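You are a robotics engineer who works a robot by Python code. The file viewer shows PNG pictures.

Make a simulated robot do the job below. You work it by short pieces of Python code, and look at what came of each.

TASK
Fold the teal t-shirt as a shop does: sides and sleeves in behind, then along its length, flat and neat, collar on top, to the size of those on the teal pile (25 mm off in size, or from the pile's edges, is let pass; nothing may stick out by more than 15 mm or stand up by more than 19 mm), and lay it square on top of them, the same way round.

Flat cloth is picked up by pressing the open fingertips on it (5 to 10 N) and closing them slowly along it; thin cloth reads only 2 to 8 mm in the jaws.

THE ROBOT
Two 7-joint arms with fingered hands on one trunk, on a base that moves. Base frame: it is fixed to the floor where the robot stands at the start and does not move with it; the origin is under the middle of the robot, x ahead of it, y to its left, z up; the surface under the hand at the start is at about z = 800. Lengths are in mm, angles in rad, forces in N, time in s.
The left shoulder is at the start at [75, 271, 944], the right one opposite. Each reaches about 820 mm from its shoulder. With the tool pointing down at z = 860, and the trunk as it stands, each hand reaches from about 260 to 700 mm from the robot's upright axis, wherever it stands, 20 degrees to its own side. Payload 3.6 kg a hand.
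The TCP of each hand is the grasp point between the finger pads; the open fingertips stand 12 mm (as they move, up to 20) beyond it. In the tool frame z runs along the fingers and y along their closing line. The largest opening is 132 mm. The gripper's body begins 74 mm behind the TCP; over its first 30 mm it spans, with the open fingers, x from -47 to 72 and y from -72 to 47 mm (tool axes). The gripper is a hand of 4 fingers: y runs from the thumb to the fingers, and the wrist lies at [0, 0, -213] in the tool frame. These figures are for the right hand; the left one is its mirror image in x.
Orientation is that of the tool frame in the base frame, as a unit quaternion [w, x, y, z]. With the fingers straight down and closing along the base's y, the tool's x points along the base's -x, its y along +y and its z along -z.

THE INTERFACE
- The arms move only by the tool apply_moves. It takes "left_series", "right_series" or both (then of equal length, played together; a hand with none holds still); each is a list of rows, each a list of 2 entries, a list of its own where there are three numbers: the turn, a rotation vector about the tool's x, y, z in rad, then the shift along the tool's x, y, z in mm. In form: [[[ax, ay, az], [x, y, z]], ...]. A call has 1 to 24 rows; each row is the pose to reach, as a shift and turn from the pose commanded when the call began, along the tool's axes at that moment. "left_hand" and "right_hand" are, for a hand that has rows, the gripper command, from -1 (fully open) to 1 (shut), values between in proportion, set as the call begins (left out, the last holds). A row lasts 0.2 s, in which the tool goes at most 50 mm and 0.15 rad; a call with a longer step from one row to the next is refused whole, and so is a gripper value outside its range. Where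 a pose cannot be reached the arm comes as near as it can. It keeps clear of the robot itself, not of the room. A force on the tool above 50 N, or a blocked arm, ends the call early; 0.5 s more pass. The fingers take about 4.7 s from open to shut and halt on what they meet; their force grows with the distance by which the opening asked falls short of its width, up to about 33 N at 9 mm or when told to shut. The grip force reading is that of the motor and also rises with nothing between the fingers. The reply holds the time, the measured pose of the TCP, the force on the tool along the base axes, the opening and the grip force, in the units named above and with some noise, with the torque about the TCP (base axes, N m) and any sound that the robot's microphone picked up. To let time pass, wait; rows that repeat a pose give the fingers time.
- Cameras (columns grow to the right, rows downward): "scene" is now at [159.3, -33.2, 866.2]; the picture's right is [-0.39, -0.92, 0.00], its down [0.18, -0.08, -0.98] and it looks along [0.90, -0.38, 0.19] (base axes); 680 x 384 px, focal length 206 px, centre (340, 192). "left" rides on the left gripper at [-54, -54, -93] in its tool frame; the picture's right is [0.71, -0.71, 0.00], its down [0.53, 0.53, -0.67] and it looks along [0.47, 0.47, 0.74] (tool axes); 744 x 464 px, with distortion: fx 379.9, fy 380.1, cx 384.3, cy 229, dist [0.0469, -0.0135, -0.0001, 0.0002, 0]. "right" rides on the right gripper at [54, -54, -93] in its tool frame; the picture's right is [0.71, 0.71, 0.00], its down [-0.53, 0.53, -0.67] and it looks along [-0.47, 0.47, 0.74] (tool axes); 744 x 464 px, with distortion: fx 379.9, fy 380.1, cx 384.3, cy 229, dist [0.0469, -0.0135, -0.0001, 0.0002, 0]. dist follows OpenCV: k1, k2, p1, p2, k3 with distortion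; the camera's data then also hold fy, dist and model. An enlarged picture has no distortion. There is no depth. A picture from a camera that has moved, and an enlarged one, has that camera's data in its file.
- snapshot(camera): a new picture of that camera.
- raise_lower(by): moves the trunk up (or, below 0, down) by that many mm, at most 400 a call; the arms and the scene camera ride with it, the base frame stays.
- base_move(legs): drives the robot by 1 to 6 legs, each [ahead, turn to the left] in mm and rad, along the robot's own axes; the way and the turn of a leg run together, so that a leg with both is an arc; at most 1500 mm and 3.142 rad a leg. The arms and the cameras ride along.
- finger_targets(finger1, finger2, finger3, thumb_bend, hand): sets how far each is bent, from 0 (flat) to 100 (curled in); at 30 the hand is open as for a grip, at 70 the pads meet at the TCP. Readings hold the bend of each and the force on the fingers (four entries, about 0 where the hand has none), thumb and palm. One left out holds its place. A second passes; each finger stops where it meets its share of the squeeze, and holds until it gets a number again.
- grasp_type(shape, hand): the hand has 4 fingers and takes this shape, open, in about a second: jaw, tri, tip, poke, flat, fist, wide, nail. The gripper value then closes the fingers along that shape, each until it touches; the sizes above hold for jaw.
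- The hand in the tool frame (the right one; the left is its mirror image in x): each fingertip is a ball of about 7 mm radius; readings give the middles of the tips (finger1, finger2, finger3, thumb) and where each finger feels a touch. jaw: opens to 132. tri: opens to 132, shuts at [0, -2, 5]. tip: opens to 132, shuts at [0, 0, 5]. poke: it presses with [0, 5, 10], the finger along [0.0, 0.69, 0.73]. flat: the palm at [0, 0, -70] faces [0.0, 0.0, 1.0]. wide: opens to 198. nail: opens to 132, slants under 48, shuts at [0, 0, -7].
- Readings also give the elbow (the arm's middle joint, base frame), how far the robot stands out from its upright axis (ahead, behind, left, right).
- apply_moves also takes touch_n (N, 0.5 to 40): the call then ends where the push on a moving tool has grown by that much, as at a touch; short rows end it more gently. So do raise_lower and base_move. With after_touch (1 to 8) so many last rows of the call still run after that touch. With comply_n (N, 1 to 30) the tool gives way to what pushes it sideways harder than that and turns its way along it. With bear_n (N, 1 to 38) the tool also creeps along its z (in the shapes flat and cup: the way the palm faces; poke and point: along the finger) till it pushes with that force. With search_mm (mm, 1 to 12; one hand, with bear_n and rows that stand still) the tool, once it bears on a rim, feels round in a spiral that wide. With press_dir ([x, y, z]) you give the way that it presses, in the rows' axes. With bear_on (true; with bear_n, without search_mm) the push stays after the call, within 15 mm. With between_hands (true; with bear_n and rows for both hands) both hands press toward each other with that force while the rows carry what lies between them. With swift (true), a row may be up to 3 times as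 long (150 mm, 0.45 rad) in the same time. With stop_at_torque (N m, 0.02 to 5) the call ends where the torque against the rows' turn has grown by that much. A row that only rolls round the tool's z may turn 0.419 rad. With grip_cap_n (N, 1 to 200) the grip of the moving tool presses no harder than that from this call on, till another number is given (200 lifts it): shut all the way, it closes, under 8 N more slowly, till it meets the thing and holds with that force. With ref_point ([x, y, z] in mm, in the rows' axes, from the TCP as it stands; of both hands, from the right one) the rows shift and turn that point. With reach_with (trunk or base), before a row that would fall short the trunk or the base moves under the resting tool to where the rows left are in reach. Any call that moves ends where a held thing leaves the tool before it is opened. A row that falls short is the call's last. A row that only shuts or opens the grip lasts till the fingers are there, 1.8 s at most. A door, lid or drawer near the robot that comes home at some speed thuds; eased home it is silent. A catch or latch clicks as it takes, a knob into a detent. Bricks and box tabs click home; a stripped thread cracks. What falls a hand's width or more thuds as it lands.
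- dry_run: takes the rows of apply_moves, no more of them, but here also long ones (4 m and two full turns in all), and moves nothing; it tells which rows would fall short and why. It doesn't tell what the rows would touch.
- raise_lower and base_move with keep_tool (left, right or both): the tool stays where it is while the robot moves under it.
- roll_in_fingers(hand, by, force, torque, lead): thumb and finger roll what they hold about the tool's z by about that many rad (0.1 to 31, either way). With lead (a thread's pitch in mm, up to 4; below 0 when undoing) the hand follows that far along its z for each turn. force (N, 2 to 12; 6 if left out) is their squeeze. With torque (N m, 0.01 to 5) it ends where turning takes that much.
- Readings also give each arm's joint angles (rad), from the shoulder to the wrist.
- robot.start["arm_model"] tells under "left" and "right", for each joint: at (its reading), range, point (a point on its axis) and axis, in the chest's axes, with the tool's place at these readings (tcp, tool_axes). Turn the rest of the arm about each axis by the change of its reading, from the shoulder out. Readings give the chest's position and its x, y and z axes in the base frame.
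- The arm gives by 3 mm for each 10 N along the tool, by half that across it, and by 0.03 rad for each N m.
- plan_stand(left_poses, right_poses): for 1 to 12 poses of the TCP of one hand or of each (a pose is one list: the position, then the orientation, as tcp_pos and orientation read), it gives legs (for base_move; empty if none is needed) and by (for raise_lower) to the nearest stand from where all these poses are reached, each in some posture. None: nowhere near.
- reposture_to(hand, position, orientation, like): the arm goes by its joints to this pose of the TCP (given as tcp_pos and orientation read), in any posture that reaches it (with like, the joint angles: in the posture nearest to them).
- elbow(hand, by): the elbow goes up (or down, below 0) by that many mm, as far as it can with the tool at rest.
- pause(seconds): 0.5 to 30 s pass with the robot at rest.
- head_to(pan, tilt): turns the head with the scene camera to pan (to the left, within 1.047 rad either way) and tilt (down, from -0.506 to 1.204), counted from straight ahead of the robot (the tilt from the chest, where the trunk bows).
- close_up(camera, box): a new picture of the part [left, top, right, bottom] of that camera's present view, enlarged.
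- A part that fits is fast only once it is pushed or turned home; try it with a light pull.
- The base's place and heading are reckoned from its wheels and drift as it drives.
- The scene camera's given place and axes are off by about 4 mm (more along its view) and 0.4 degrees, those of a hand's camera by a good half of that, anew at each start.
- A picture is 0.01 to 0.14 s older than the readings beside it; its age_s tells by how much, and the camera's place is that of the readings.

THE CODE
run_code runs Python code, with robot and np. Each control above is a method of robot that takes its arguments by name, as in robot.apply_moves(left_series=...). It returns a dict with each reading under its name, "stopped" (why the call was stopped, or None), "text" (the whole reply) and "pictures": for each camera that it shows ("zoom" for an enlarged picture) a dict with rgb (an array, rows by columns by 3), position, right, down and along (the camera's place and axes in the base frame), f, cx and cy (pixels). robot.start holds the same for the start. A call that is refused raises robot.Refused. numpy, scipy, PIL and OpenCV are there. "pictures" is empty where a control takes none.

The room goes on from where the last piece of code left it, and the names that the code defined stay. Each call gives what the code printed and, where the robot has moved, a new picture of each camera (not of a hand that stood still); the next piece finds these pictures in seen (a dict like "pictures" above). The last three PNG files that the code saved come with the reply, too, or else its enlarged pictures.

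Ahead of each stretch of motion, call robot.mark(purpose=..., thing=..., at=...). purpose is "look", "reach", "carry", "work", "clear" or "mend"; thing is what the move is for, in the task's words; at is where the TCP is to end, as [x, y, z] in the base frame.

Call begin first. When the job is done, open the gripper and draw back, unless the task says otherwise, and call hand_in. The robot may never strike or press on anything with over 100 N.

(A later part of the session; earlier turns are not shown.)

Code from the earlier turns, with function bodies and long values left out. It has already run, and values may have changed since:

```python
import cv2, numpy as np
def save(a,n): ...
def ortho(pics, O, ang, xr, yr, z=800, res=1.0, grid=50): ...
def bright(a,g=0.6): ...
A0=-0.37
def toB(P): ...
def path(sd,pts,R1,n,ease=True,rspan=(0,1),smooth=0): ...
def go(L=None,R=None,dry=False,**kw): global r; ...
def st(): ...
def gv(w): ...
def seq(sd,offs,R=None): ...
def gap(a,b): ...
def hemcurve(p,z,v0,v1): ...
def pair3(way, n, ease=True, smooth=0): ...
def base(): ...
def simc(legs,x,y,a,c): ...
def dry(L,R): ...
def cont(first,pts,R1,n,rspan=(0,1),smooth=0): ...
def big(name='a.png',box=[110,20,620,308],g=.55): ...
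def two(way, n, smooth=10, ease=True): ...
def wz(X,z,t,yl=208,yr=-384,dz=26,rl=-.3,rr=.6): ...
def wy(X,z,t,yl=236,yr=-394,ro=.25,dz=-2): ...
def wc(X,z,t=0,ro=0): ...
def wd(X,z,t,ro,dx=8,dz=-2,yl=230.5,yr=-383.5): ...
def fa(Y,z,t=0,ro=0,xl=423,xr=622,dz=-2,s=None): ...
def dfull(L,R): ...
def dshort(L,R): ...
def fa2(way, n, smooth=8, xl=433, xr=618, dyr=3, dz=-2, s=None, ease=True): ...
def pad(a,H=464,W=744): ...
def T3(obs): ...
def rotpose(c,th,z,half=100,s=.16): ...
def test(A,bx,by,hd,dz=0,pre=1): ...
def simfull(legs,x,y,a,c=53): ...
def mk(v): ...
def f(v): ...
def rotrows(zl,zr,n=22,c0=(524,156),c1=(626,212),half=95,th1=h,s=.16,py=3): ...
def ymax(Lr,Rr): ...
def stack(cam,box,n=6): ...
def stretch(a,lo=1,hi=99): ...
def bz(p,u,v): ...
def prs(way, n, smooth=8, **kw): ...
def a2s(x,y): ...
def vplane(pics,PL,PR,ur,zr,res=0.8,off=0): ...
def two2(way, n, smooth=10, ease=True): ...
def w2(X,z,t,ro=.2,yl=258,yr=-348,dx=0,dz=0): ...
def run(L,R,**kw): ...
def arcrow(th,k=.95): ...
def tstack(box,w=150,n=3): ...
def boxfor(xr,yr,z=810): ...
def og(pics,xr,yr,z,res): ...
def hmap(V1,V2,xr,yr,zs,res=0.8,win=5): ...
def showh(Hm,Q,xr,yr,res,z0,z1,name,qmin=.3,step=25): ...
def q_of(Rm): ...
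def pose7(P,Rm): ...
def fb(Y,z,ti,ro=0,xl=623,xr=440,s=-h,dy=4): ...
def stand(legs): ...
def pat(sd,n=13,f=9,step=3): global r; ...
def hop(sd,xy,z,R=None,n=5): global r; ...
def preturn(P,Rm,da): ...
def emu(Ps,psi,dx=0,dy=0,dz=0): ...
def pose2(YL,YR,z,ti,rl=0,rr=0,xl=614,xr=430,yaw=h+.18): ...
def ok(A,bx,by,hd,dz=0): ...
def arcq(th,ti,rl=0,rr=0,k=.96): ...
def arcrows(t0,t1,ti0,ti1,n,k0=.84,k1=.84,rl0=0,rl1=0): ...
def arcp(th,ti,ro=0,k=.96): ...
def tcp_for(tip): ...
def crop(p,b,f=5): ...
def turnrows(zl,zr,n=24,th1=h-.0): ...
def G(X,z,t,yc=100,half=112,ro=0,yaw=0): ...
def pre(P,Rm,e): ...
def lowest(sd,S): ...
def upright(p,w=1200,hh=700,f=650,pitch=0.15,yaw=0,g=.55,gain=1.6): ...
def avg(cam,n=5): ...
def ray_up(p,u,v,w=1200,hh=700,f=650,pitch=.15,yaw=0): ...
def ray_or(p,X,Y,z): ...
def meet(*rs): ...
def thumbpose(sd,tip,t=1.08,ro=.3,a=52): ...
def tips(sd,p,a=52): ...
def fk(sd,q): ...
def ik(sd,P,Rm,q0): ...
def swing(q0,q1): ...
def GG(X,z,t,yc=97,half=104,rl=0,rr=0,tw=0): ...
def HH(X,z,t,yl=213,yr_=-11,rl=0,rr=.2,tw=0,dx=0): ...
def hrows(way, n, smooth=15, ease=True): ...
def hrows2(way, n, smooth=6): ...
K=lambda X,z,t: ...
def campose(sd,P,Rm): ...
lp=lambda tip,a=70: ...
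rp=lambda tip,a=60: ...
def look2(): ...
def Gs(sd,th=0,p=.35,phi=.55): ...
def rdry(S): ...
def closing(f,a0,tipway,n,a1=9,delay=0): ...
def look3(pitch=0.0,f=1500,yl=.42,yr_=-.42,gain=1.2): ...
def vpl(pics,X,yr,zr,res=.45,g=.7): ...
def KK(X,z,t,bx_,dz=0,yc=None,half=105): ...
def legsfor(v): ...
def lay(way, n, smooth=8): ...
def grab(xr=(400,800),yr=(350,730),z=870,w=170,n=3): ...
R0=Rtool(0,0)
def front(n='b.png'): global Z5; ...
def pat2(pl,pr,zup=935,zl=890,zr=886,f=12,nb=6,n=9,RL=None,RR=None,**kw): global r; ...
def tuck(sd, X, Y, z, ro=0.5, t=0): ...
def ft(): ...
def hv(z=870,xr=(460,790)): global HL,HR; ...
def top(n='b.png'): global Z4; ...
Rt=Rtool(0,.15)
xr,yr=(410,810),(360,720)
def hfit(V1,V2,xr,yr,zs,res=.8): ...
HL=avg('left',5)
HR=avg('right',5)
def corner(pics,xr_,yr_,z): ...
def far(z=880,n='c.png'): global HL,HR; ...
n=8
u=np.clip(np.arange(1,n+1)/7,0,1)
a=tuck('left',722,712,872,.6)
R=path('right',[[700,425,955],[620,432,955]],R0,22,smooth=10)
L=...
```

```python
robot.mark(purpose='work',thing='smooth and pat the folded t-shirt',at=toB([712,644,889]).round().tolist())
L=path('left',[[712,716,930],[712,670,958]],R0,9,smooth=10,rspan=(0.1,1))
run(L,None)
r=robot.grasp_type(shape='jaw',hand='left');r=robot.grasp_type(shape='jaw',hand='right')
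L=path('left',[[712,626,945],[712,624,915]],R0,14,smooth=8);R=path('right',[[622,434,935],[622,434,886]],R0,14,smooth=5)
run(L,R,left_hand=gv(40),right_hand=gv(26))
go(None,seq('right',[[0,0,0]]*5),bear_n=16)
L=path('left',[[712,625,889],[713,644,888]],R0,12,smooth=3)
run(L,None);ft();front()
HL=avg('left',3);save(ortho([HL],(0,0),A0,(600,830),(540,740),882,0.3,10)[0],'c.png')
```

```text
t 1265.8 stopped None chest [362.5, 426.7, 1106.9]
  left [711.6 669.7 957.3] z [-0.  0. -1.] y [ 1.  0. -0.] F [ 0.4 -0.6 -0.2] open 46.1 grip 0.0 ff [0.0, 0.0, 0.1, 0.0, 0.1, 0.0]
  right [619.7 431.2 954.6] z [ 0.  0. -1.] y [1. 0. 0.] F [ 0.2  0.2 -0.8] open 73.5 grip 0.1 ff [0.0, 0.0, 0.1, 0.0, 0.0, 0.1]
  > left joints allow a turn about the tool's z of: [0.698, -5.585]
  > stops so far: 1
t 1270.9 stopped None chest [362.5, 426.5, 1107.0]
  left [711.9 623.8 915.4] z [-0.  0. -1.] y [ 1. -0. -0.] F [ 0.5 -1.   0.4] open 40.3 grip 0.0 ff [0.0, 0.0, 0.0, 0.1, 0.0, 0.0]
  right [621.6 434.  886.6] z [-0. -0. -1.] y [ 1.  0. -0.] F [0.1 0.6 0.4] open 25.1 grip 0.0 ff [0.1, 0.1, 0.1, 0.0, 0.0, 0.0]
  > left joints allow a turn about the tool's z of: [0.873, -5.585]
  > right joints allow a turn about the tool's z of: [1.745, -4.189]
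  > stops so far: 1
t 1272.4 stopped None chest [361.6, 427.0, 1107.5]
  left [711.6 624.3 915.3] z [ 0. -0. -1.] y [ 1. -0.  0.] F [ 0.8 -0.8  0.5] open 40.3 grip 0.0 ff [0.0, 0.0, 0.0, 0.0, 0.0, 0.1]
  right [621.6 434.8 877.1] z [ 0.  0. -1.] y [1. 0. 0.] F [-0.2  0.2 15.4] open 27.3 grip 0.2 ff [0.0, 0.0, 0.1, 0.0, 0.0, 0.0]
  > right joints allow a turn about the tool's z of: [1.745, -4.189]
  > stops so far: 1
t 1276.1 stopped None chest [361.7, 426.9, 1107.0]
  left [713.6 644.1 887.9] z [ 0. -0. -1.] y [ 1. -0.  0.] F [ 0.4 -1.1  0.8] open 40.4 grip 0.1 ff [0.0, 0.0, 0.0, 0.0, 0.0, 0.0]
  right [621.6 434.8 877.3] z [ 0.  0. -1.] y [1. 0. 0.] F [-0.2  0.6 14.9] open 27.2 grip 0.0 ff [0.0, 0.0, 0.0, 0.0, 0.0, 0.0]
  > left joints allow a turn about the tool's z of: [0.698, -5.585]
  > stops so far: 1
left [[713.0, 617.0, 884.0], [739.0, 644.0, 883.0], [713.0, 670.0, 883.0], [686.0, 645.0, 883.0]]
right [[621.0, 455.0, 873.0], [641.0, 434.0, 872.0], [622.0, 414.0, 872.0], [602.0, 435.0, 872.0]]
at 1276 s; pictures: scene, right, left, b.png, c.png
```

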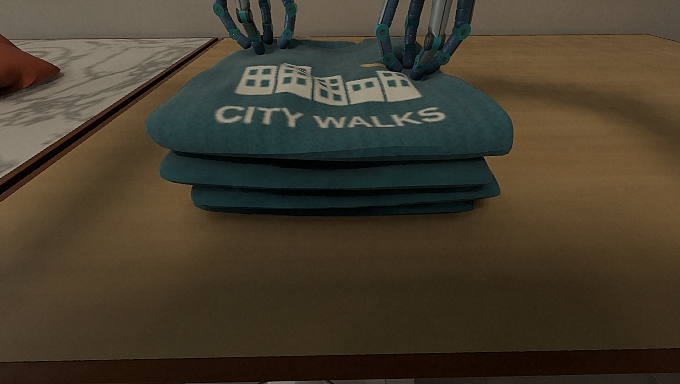

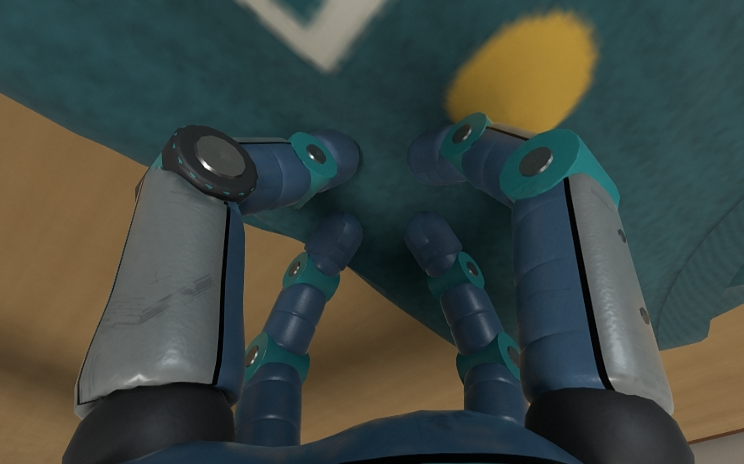

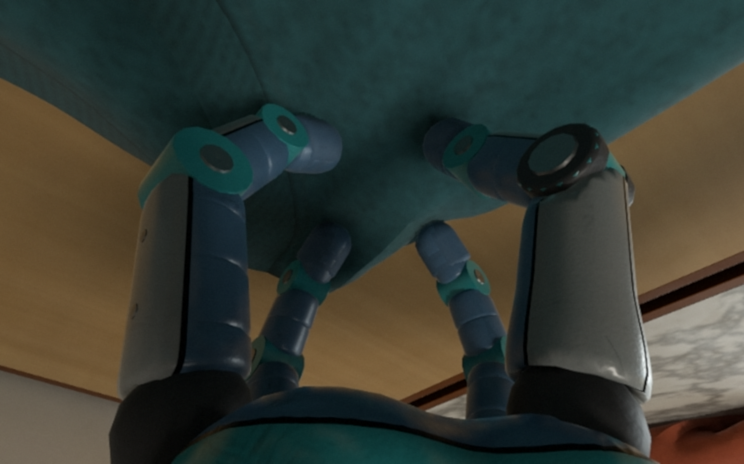

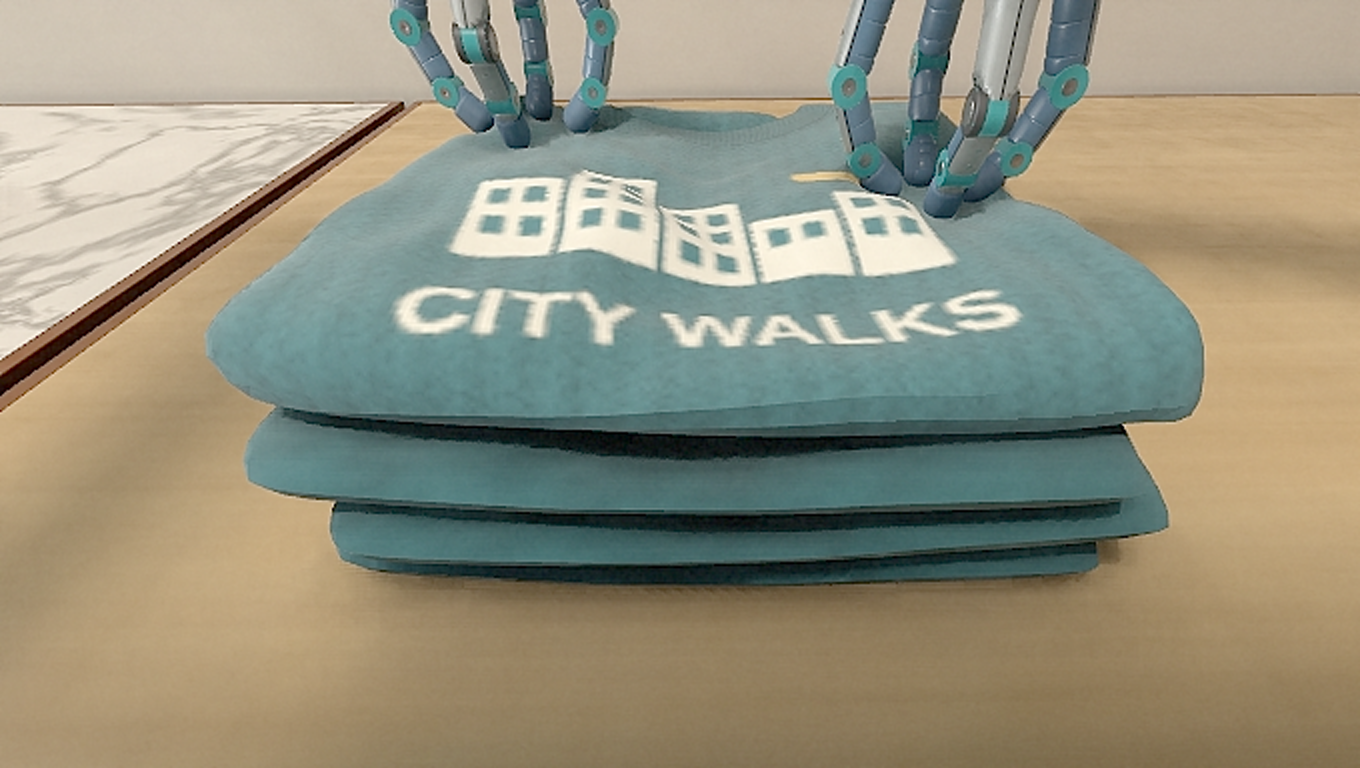

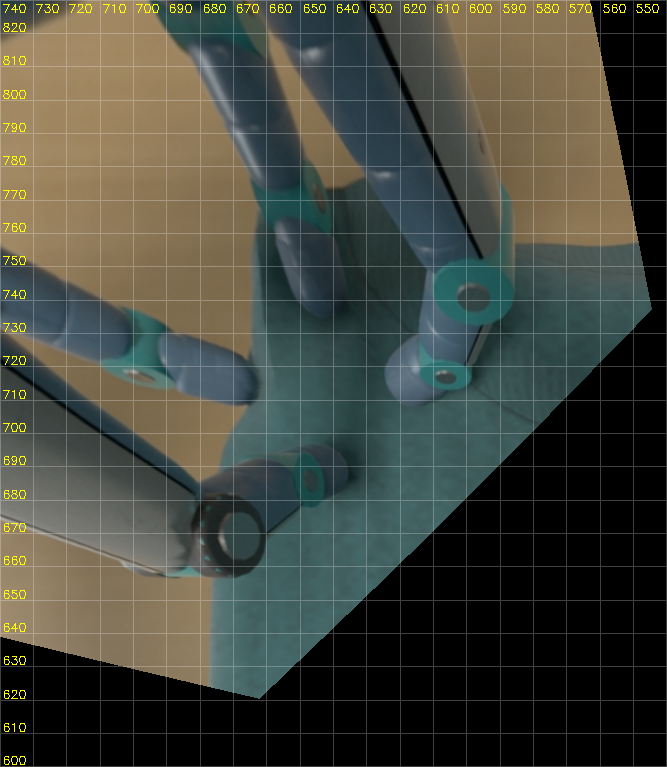

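```python
robot.mark(purpose='work',thing='pat the folded t-shirt flat',at=toB([500,537,880]).round().tolist())
pat2((560,596),(552,428),zup=934,zl=890,zr=885,n=13,f=16,nb=8,left_hand=gv(28))
pat2((560,645),(565,475),zup=932,zl=890,zr=885,n=9,f=16,nb=8)
pat2((497,642),(484,478),zup=932,zl=890,zr=885,n=10,f=16,nb=8)
pat2((486,594),(492,428),zup=932,zl=890,zr=885,n=9,f=16,nb=8)
robot.mark(purpose='clear',thing='folded t-shirt on the pile',at=toB([500,539,990]).round().tolist())
L=path('left',[[486,594,940],[490,690,980],[500,765,990]],Rt,12,smooth=20,rspan=(.2,1));R=path('right',[[492,428,940],[495,370,980],[500,310,990]],Rt,12,smooth=20,rspan=(.2,1))
run(L,R)
V2=grab(n=5);front();hv(868,(480,800))
r=robot.raise_lower(by=110,keep_tool='both')
V1=grab(n=5)
Hm,Q=hmap(V1,V2,xr,yr,np.arange(860,925,1.0),win=7);showh(Hm,Q,xr,yr,.8,858,918,'h.png')
```

```text
[([560.8, 595.3, 882.8], [2.1, 0.7, 16.7]), ([551.7, 427.4, 876.9], [0.0, -2.3, 16.4])] None
[([559.9, 644.1, 882.6], [2.9, 0.6, 15.2]), ([565.6, 475.3, 877.4], [0.8, -0.8, 17.2])] None
[([496.6, 642.9, 882.2], [1.9, 0.6, 15.4]), ([483.6, 477.8, 875.7], [0.1, -2.0, 16.6])] None
[([486.5, 593.5, 880.8], [2.8, 0.9, 14.8]), ([492.2, 428.3, 877.1], [0.5, -2.1, 17.5])] None
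t 1298.0 stopped None chest [362.3, 426.7, 1107.8]
  left [500.6 766.2 983.6] z [ 0.13 -0.   -0.99] y [0.99 0.   0.13] F [ 0.9 -0.7 -0.3] open 27.7 grip 0.2 ff [0.0, 0.0, 0.0, 0.0, 0.1, 0.0]
  right [499.8 309.6 983.5] z [ 0.14  0.   -0.99] y [0.99 0.   0.14] F [ 0.1  0.4 -1.1] open 26.7 grip 0.1 ff [0.0, 0.1, 0.0, 0.1, 0.1, 0.0]
  > left joints allow a turn about the tool's z of: [1.222, -4.887]
  > right joints allow a turn about the tool's z of: [1.396, -4.538]
  > stops so far: 1
at 1300 s; pictures: scene, right, left, b.png, c.png, h.png
```

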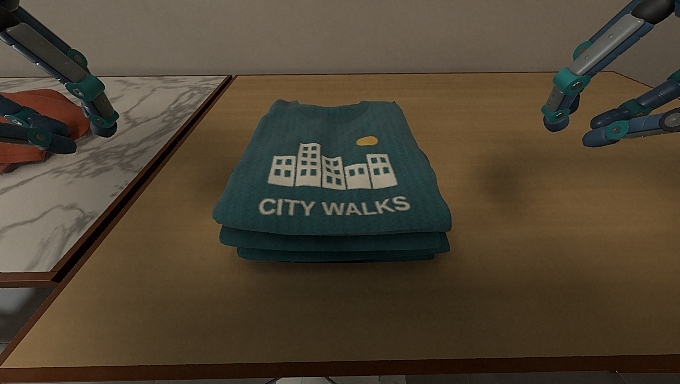

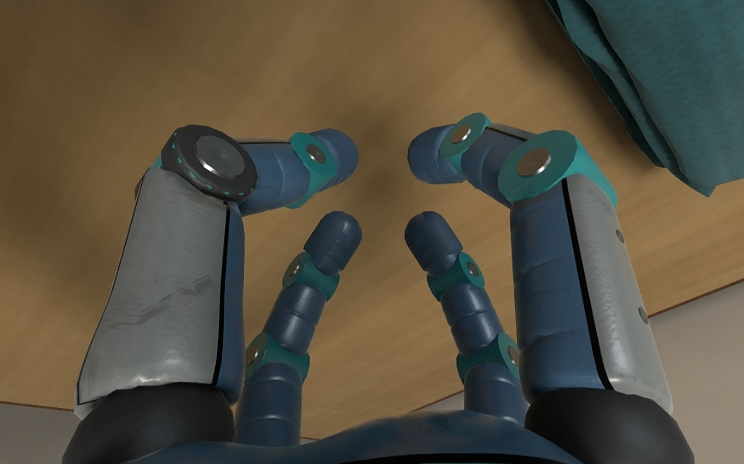

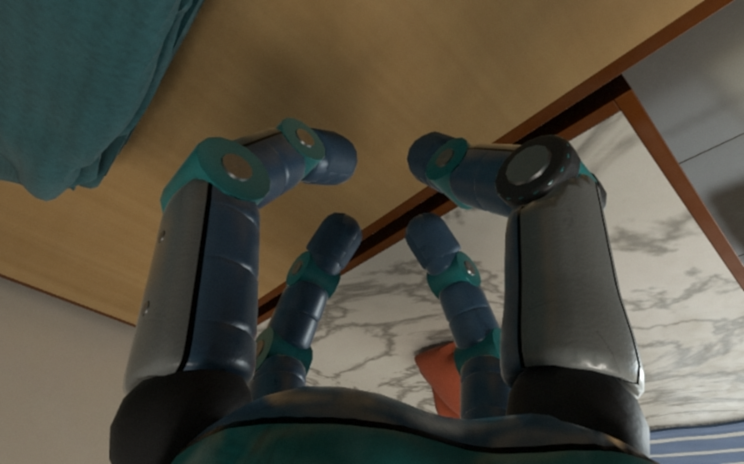

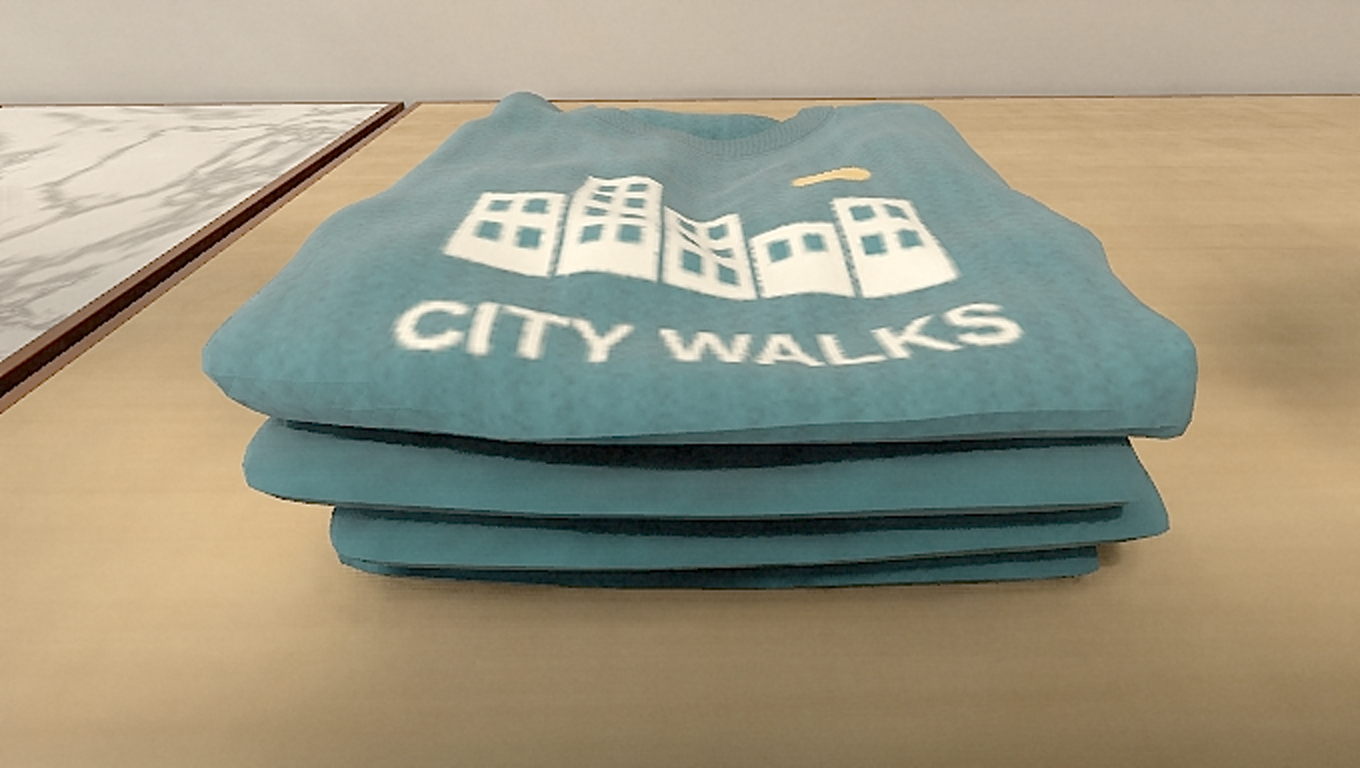

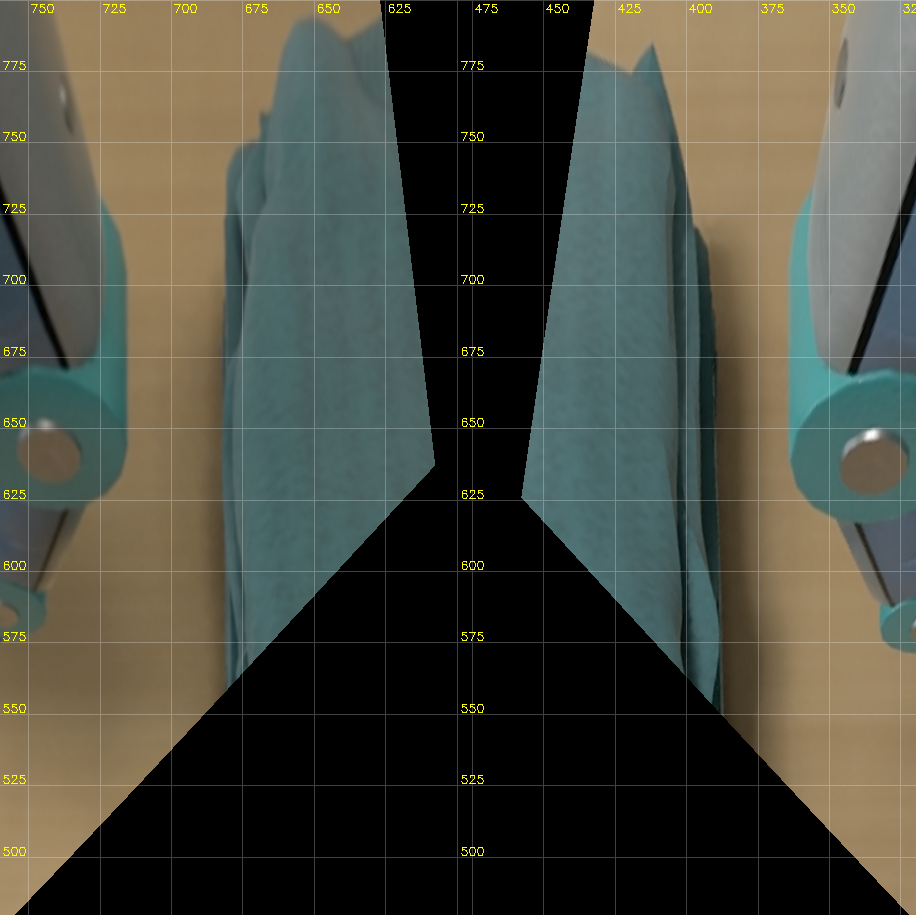

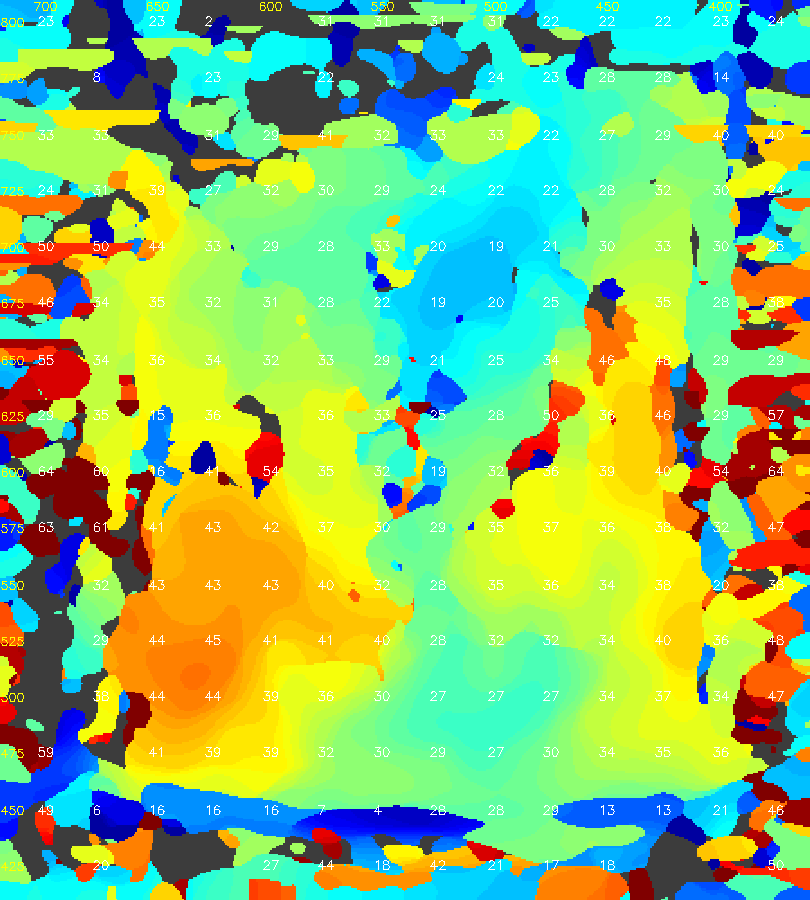

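```python
robot.mark(purpose='work',thing='press the folded t-shirt flat',at=toB([514,632,880]).round().tolist())
H0=Hm.copy()
pat2((514,634),(618,430),zup=945,zl=890,zr=885,n=14,f=22,nb=8,left_hand=gv(30))
r=robot.pause(seconds=12)
pat2((566,618),(528,422),zup=932,zl=890,zr=885,n=10,f=22,nb=8)
r=robot.pause(seconds=12)
robot.mark(purpose='clear',thing='folded t-shirt on the pile',at=toB([500,539,990]).round().tolist())
L=path('left',[[566,618,940],[540,690,980],[500,765,990]],Rt,12,smooth=20,rspan=(.2,1));R=path('right',[[528,422,940],[515,370,980],[500,310,990]],Rt,12,smooth=20,rspan=(.2,1))
run(L,R)
V1=grab(n=5);hv(868,(480,800))
r=robot.raise_lower(by=-110,keep_tool='both')
V2=grab(n=5);front()
Hm,Q=hmap(V1,V2,xr,yr,np.arange(860,925,1.0),win=7);showh(Hm,Q,xr,yr,.8,858,918,'h.png')
```

```text
[([513.7, 633.1, 882.2], [2.2, 1.4, 22.8]), ([618.3, 431.0, 876.7], [-1.4, -2.3, 22.4])] None
[([567.8, 618.3, 883.0], [1.8, 0.7, 21.2]), ([525.2, 421.8, 871.2], [-4.2, -1.9, 23.5])] None
t 1338.0 stopped None chest [355.9, 429.2, 1216.6]
  left [499.5 765.4 980.8] z [ 0.14 -0.   -0.99] y [ 0.99 -0.    0.14] F [ 0.7 -1.   0.3] open 30.9 grip 0.0 ff [0.0, 0.1, 0.1, 0.1, 0.1, 0.1]
  right [500.4 308.8 980.7] z [ 0.15 -0.01 -0.99] y [ 0.99 -0.    0.15] F [ 0.4  0.3 -0.8] open 26.3 grip 0.0 ff [0.1, 0.0, 0.0, 0.0, 0.1, 0.1]
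  > left joints allow a turn about the tool's z of: [1.571, -4.538]
  > right joints allow a turn about the tool's z of: [1.571, -4.538]
  > stops so far: 1
at 1340 s; pictures: scene, left, c.png, b.png, h.png
```

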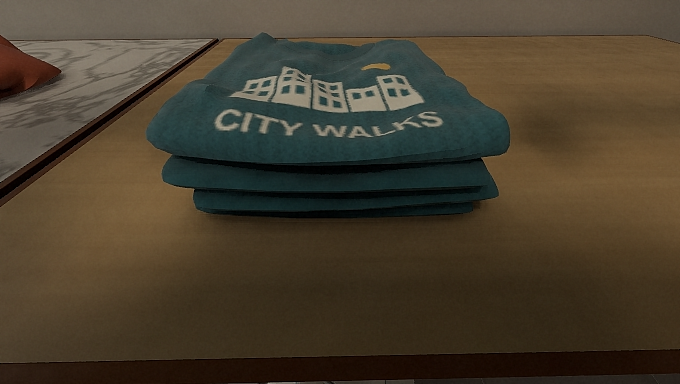

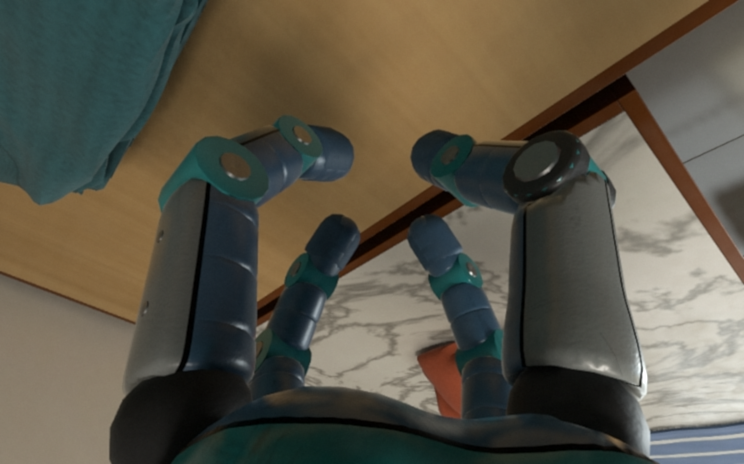

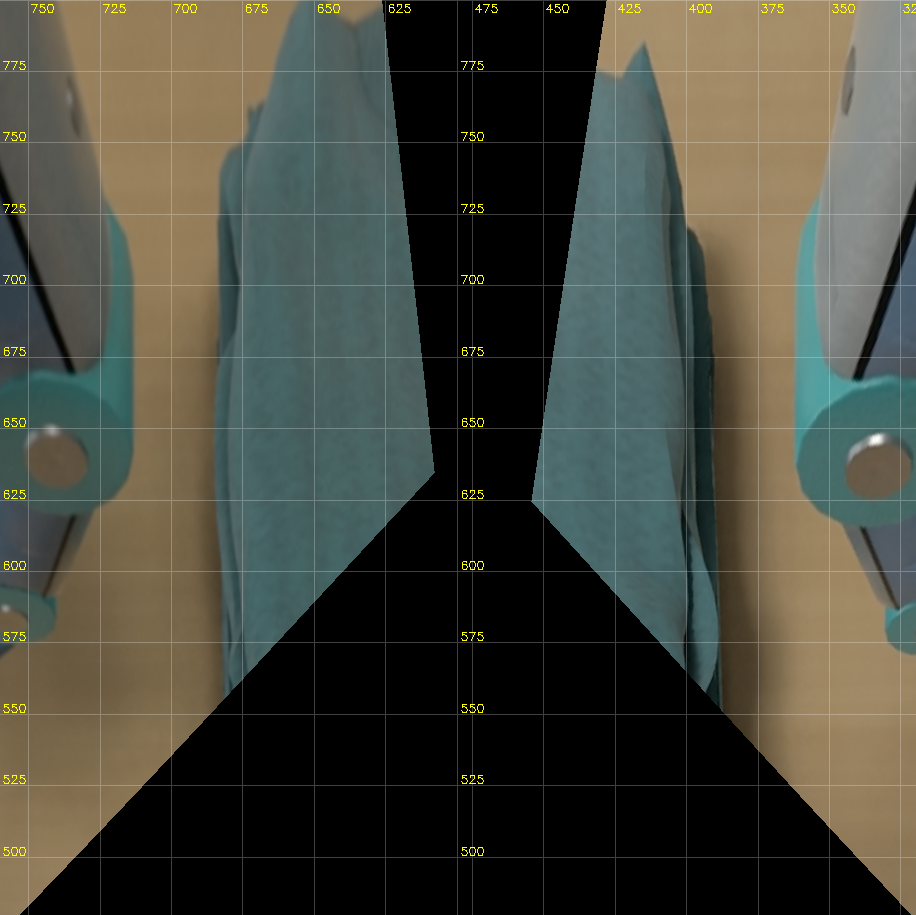

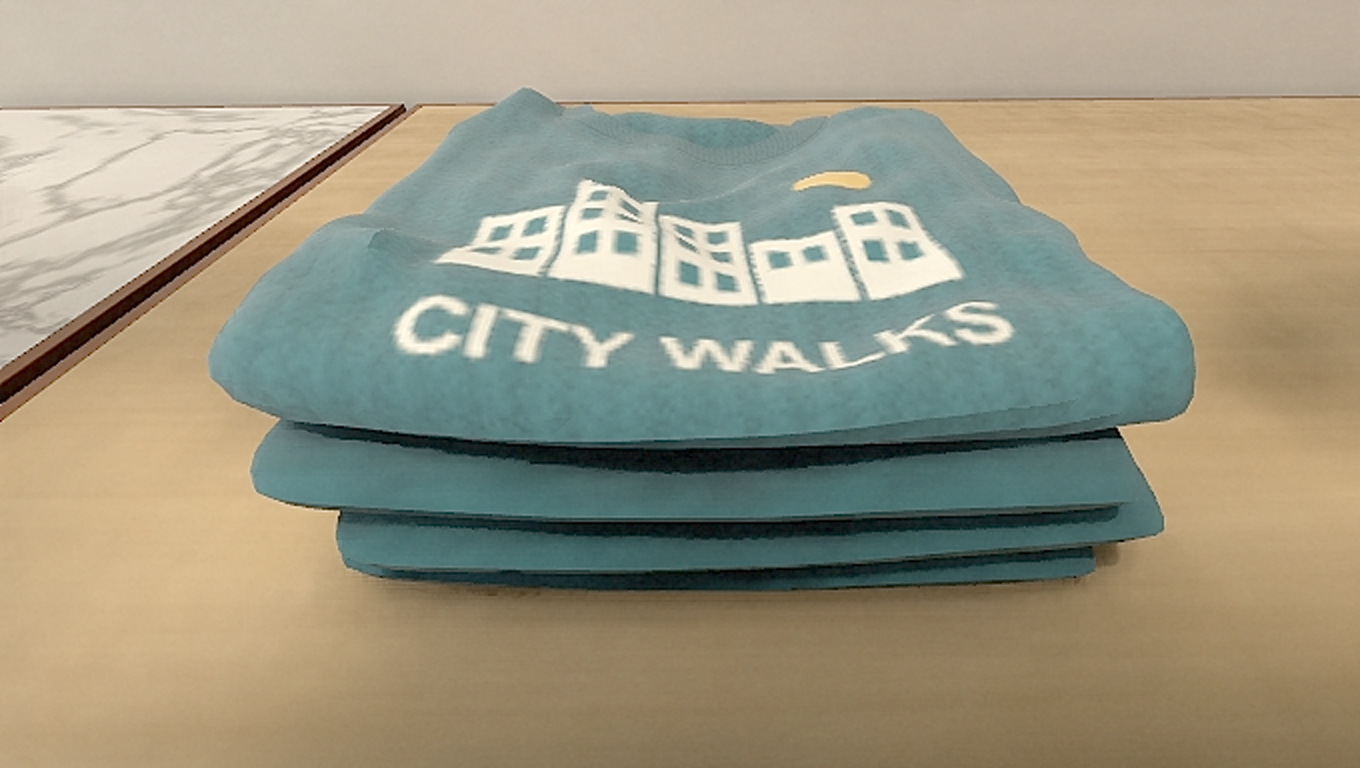

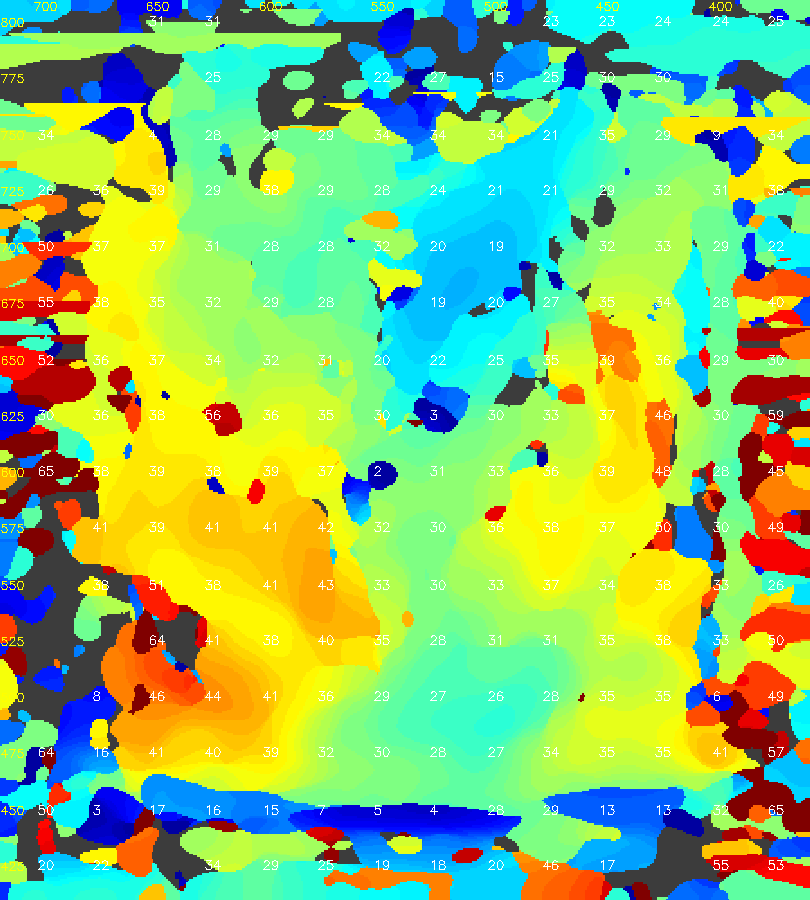

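```python
st();print(base())
K2=stack('scene',[150,20,300,105],6);K2b=stack('scene',[150,60,263,124],6)
save(np.vstack([cv2.resize(bright(np.clip(q['f32']*1.8,0,255),.6),None,fx=1.6,fy=1.6,interpolation=cv2.INTER_CUBIC) for q in(K2,K2b)]),'a.png')
def enh(im):
    g=im.astype(np.float32).sum(2);g=g/cv2.GaussianBlur(g,(0,0),40);return np.clip(128+(g-1)*600,0,255).astype(np.uint8)[...,None].repeat(3,2)
o=ortho(V1,(0,0),A0,(440,800),(540,720),900,0.36,25)
save(np.hstack([o[0],enh(o[1]),ortho(V2,(0,0),A0,(440,800),(540,720),900,0.36,25)[0]]),'b.png')
```

```text
t 1340.3 stopped None chest [362.1, 426.7, 1110.1]
  left [500.  765.1 981.2] z [ 0.14 -0.   -0.99] y [ 0.99 -0.    0.14] F [ 0.8 -0.7  0.3] open 30.9 grip 0.1 ff [0.0, 0.0, 0.0, 0.0, 0.1, 0.0]
  right [500.1 309.1 980.8] z [ 0.15 -0.01 -0.99] y [ 0.99 -0.01  0.15] F [ 0.   0.2 -0.6] open 26.3 grip 0.0 ff [0.0, 0.0, 0.1, 0.0, 0.0, 0.1]
  > stops so far: 1
(np.float64(173.6), np.float64(526.2), -0.001)
at 1340 s; pictures: a.png, b.png
```

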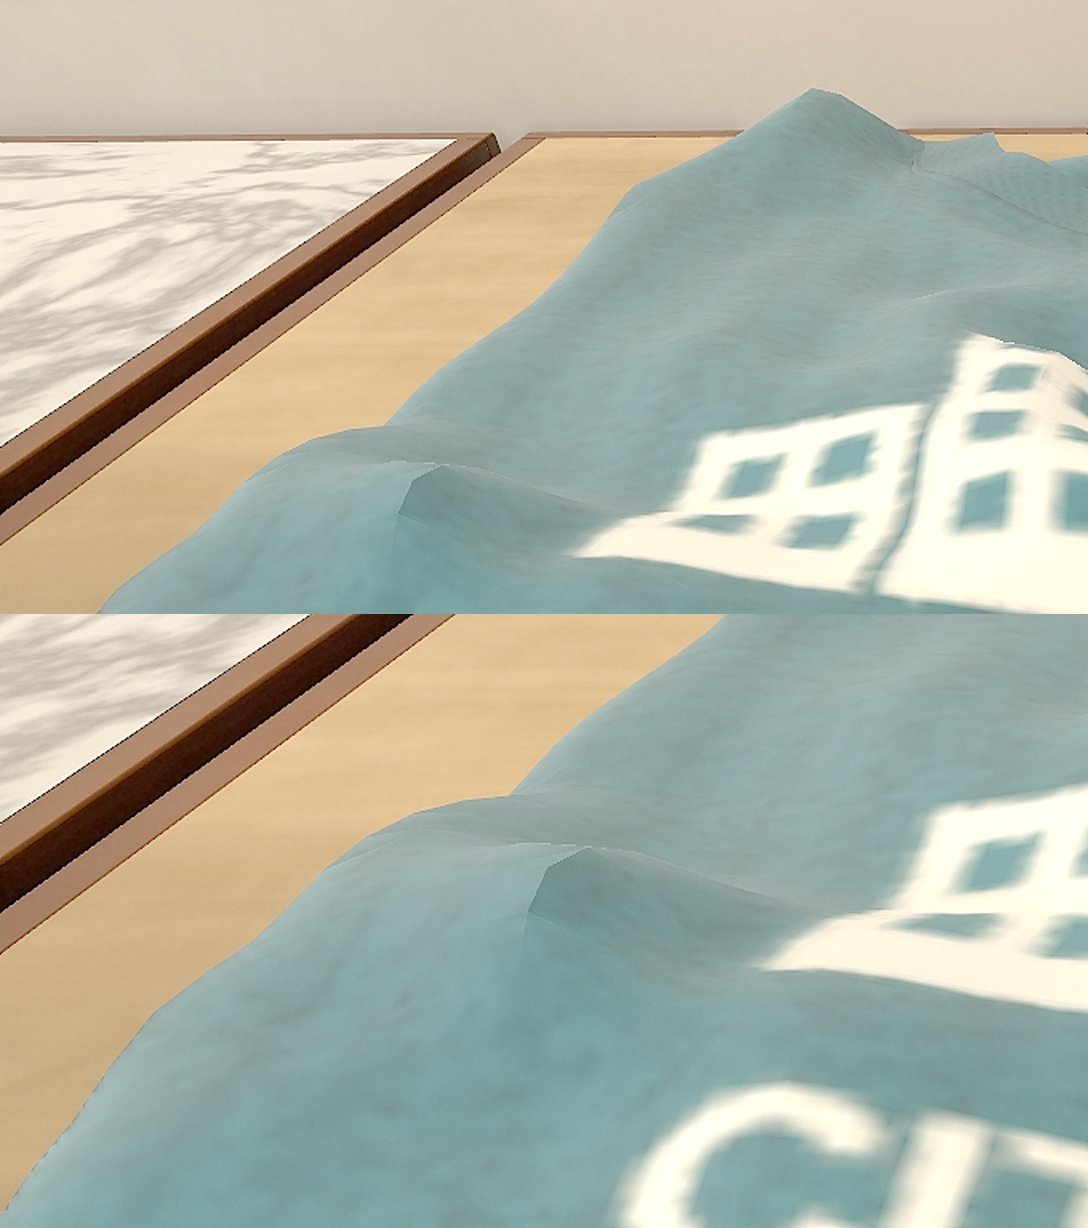

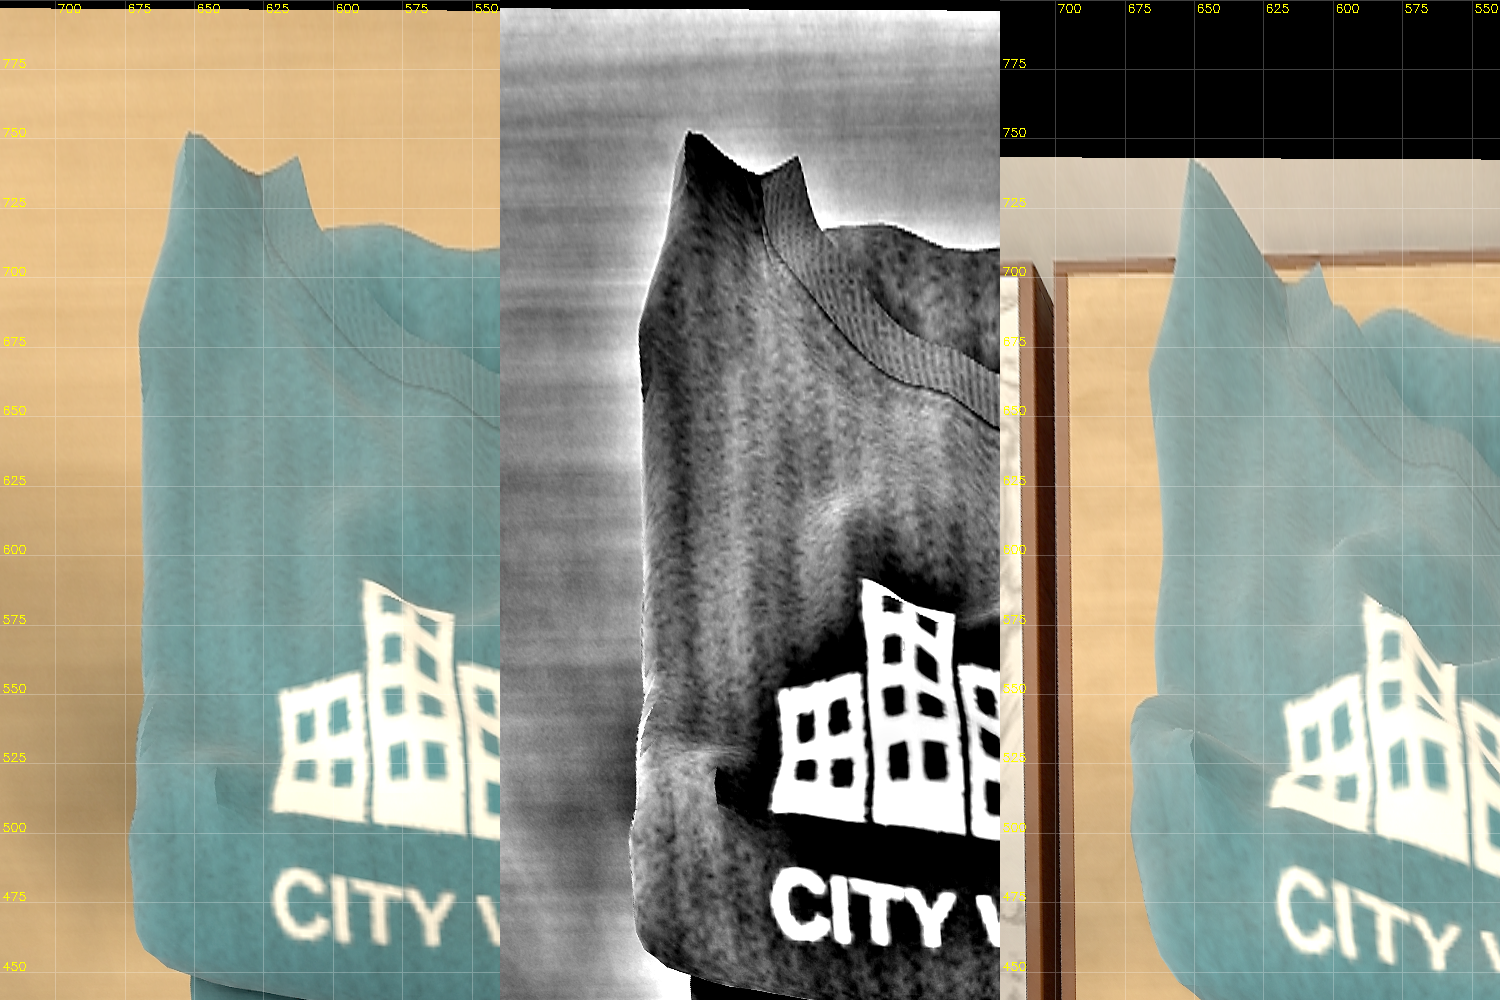

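```python
robot.mark(purpose='mend',thing='kink in the folded t-shirt',at=toB([502,638,880]).round().tolist())
pat2((502,638),(484,424),zup=945,zl=890,zr=885,n=14,f=14,nb=8,left_hand=gv(14),right_hand=gv(14))
r=robot.pause(seconds=12)
robot.mark(purpose='work',thing='press the folded t-shirt flat',at=toB([745,648,880]).round().tolist())
pat2((529,649),(612,432),zup=932,zl=890,zr=885,n=10,f=14,nb=8)
r=robot.pause(seconds=9)
pat2((553,584),(650,432),zup=932,zl=890,zr=885,n=10,f=14,nb=8)
r=robot.pause(seconds=6)
pat2((742,649),(568,480),zup=932,zl=888,zr=885,n=13,f=12,nb=8)
r=robot.pause(seconds=6)
robot.mark(purpose='clear',thing='folded t-shirt on the pile',at=toB([500,539,990]).round().tolist())
L=path('left',[[742,649,940],[640,700,980],[500,765,990]],Rt,15,smooth=20,rspan=(.2,1));R=path('right',[[568,480,940],[530,380,980],[500,310,990]],Rt,15,smooth=20,rspan=(.2,1))
run(L,R)
V2=grab(n=5);front();hv(868,(480,800))
r=robot.raise_lower(by=110,keep_tool='both')
V1=grab(n=5)
Hm,Q=hmap(V1,V2,xr,yr,np.arange(860,925,1.0),win=7);showh(Hm,Q,xr,yr,.8,858,918,'h.png')
```

```text
[([502.9, 638.3, 882.0], [1.5, -0.7, 13.3]), ([484.3, 425.3, 876.9], [0.3, 0.1, 15.2])] None
[([529.3, 648.9, 882.1], [1.2, 0.5, 13.4]), ([612.6, 432.7, 877.4], [0.7, -0.2, 13.7])] None
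[([554.0, 583.6, 881.0], [2.2, 0.9, 14.2]), ([649.8, 431.9, 877.5], [-0.2, -0.4, 15.2])] None
[([601.6, 600.8, 886.9], [1.1, -0.8, 0.8]), ([639.2, 436.2, 885.3], [0.3, 0.1, 0.2])] None
t 1394.8 stopped None chest [362.2, 426.2, 1107.1]
  left [500.2 765.4 989.6] z [ 0.15 -0.   -0.99] y [0.99 0.   0.15] F [ 0.6 -1.   0.5] open 14.2 grip 0.0 ff [0.0, 0.0, 0.0, 0.0, 0.0, 0.0]
  right [499.1 310.3 988.7] z [ 0.15 -0.   -0.99] y [0.99 0.   0.15] F [ 0.3  0.2 -0.7] open 14.8 grip 0.1 ff [0.1, 0.0, 0.1, 0.0, 0.0, 0.0]
  > left joints allow a turn about the tool's z of: [1.222, -4.887]
  > right joints allow a turn about the tool's z of: [1.396, -4.538]
  > stops so far: 1
at 1397 s; pictures: scene, right, left, b.png, c.png, h.png
```

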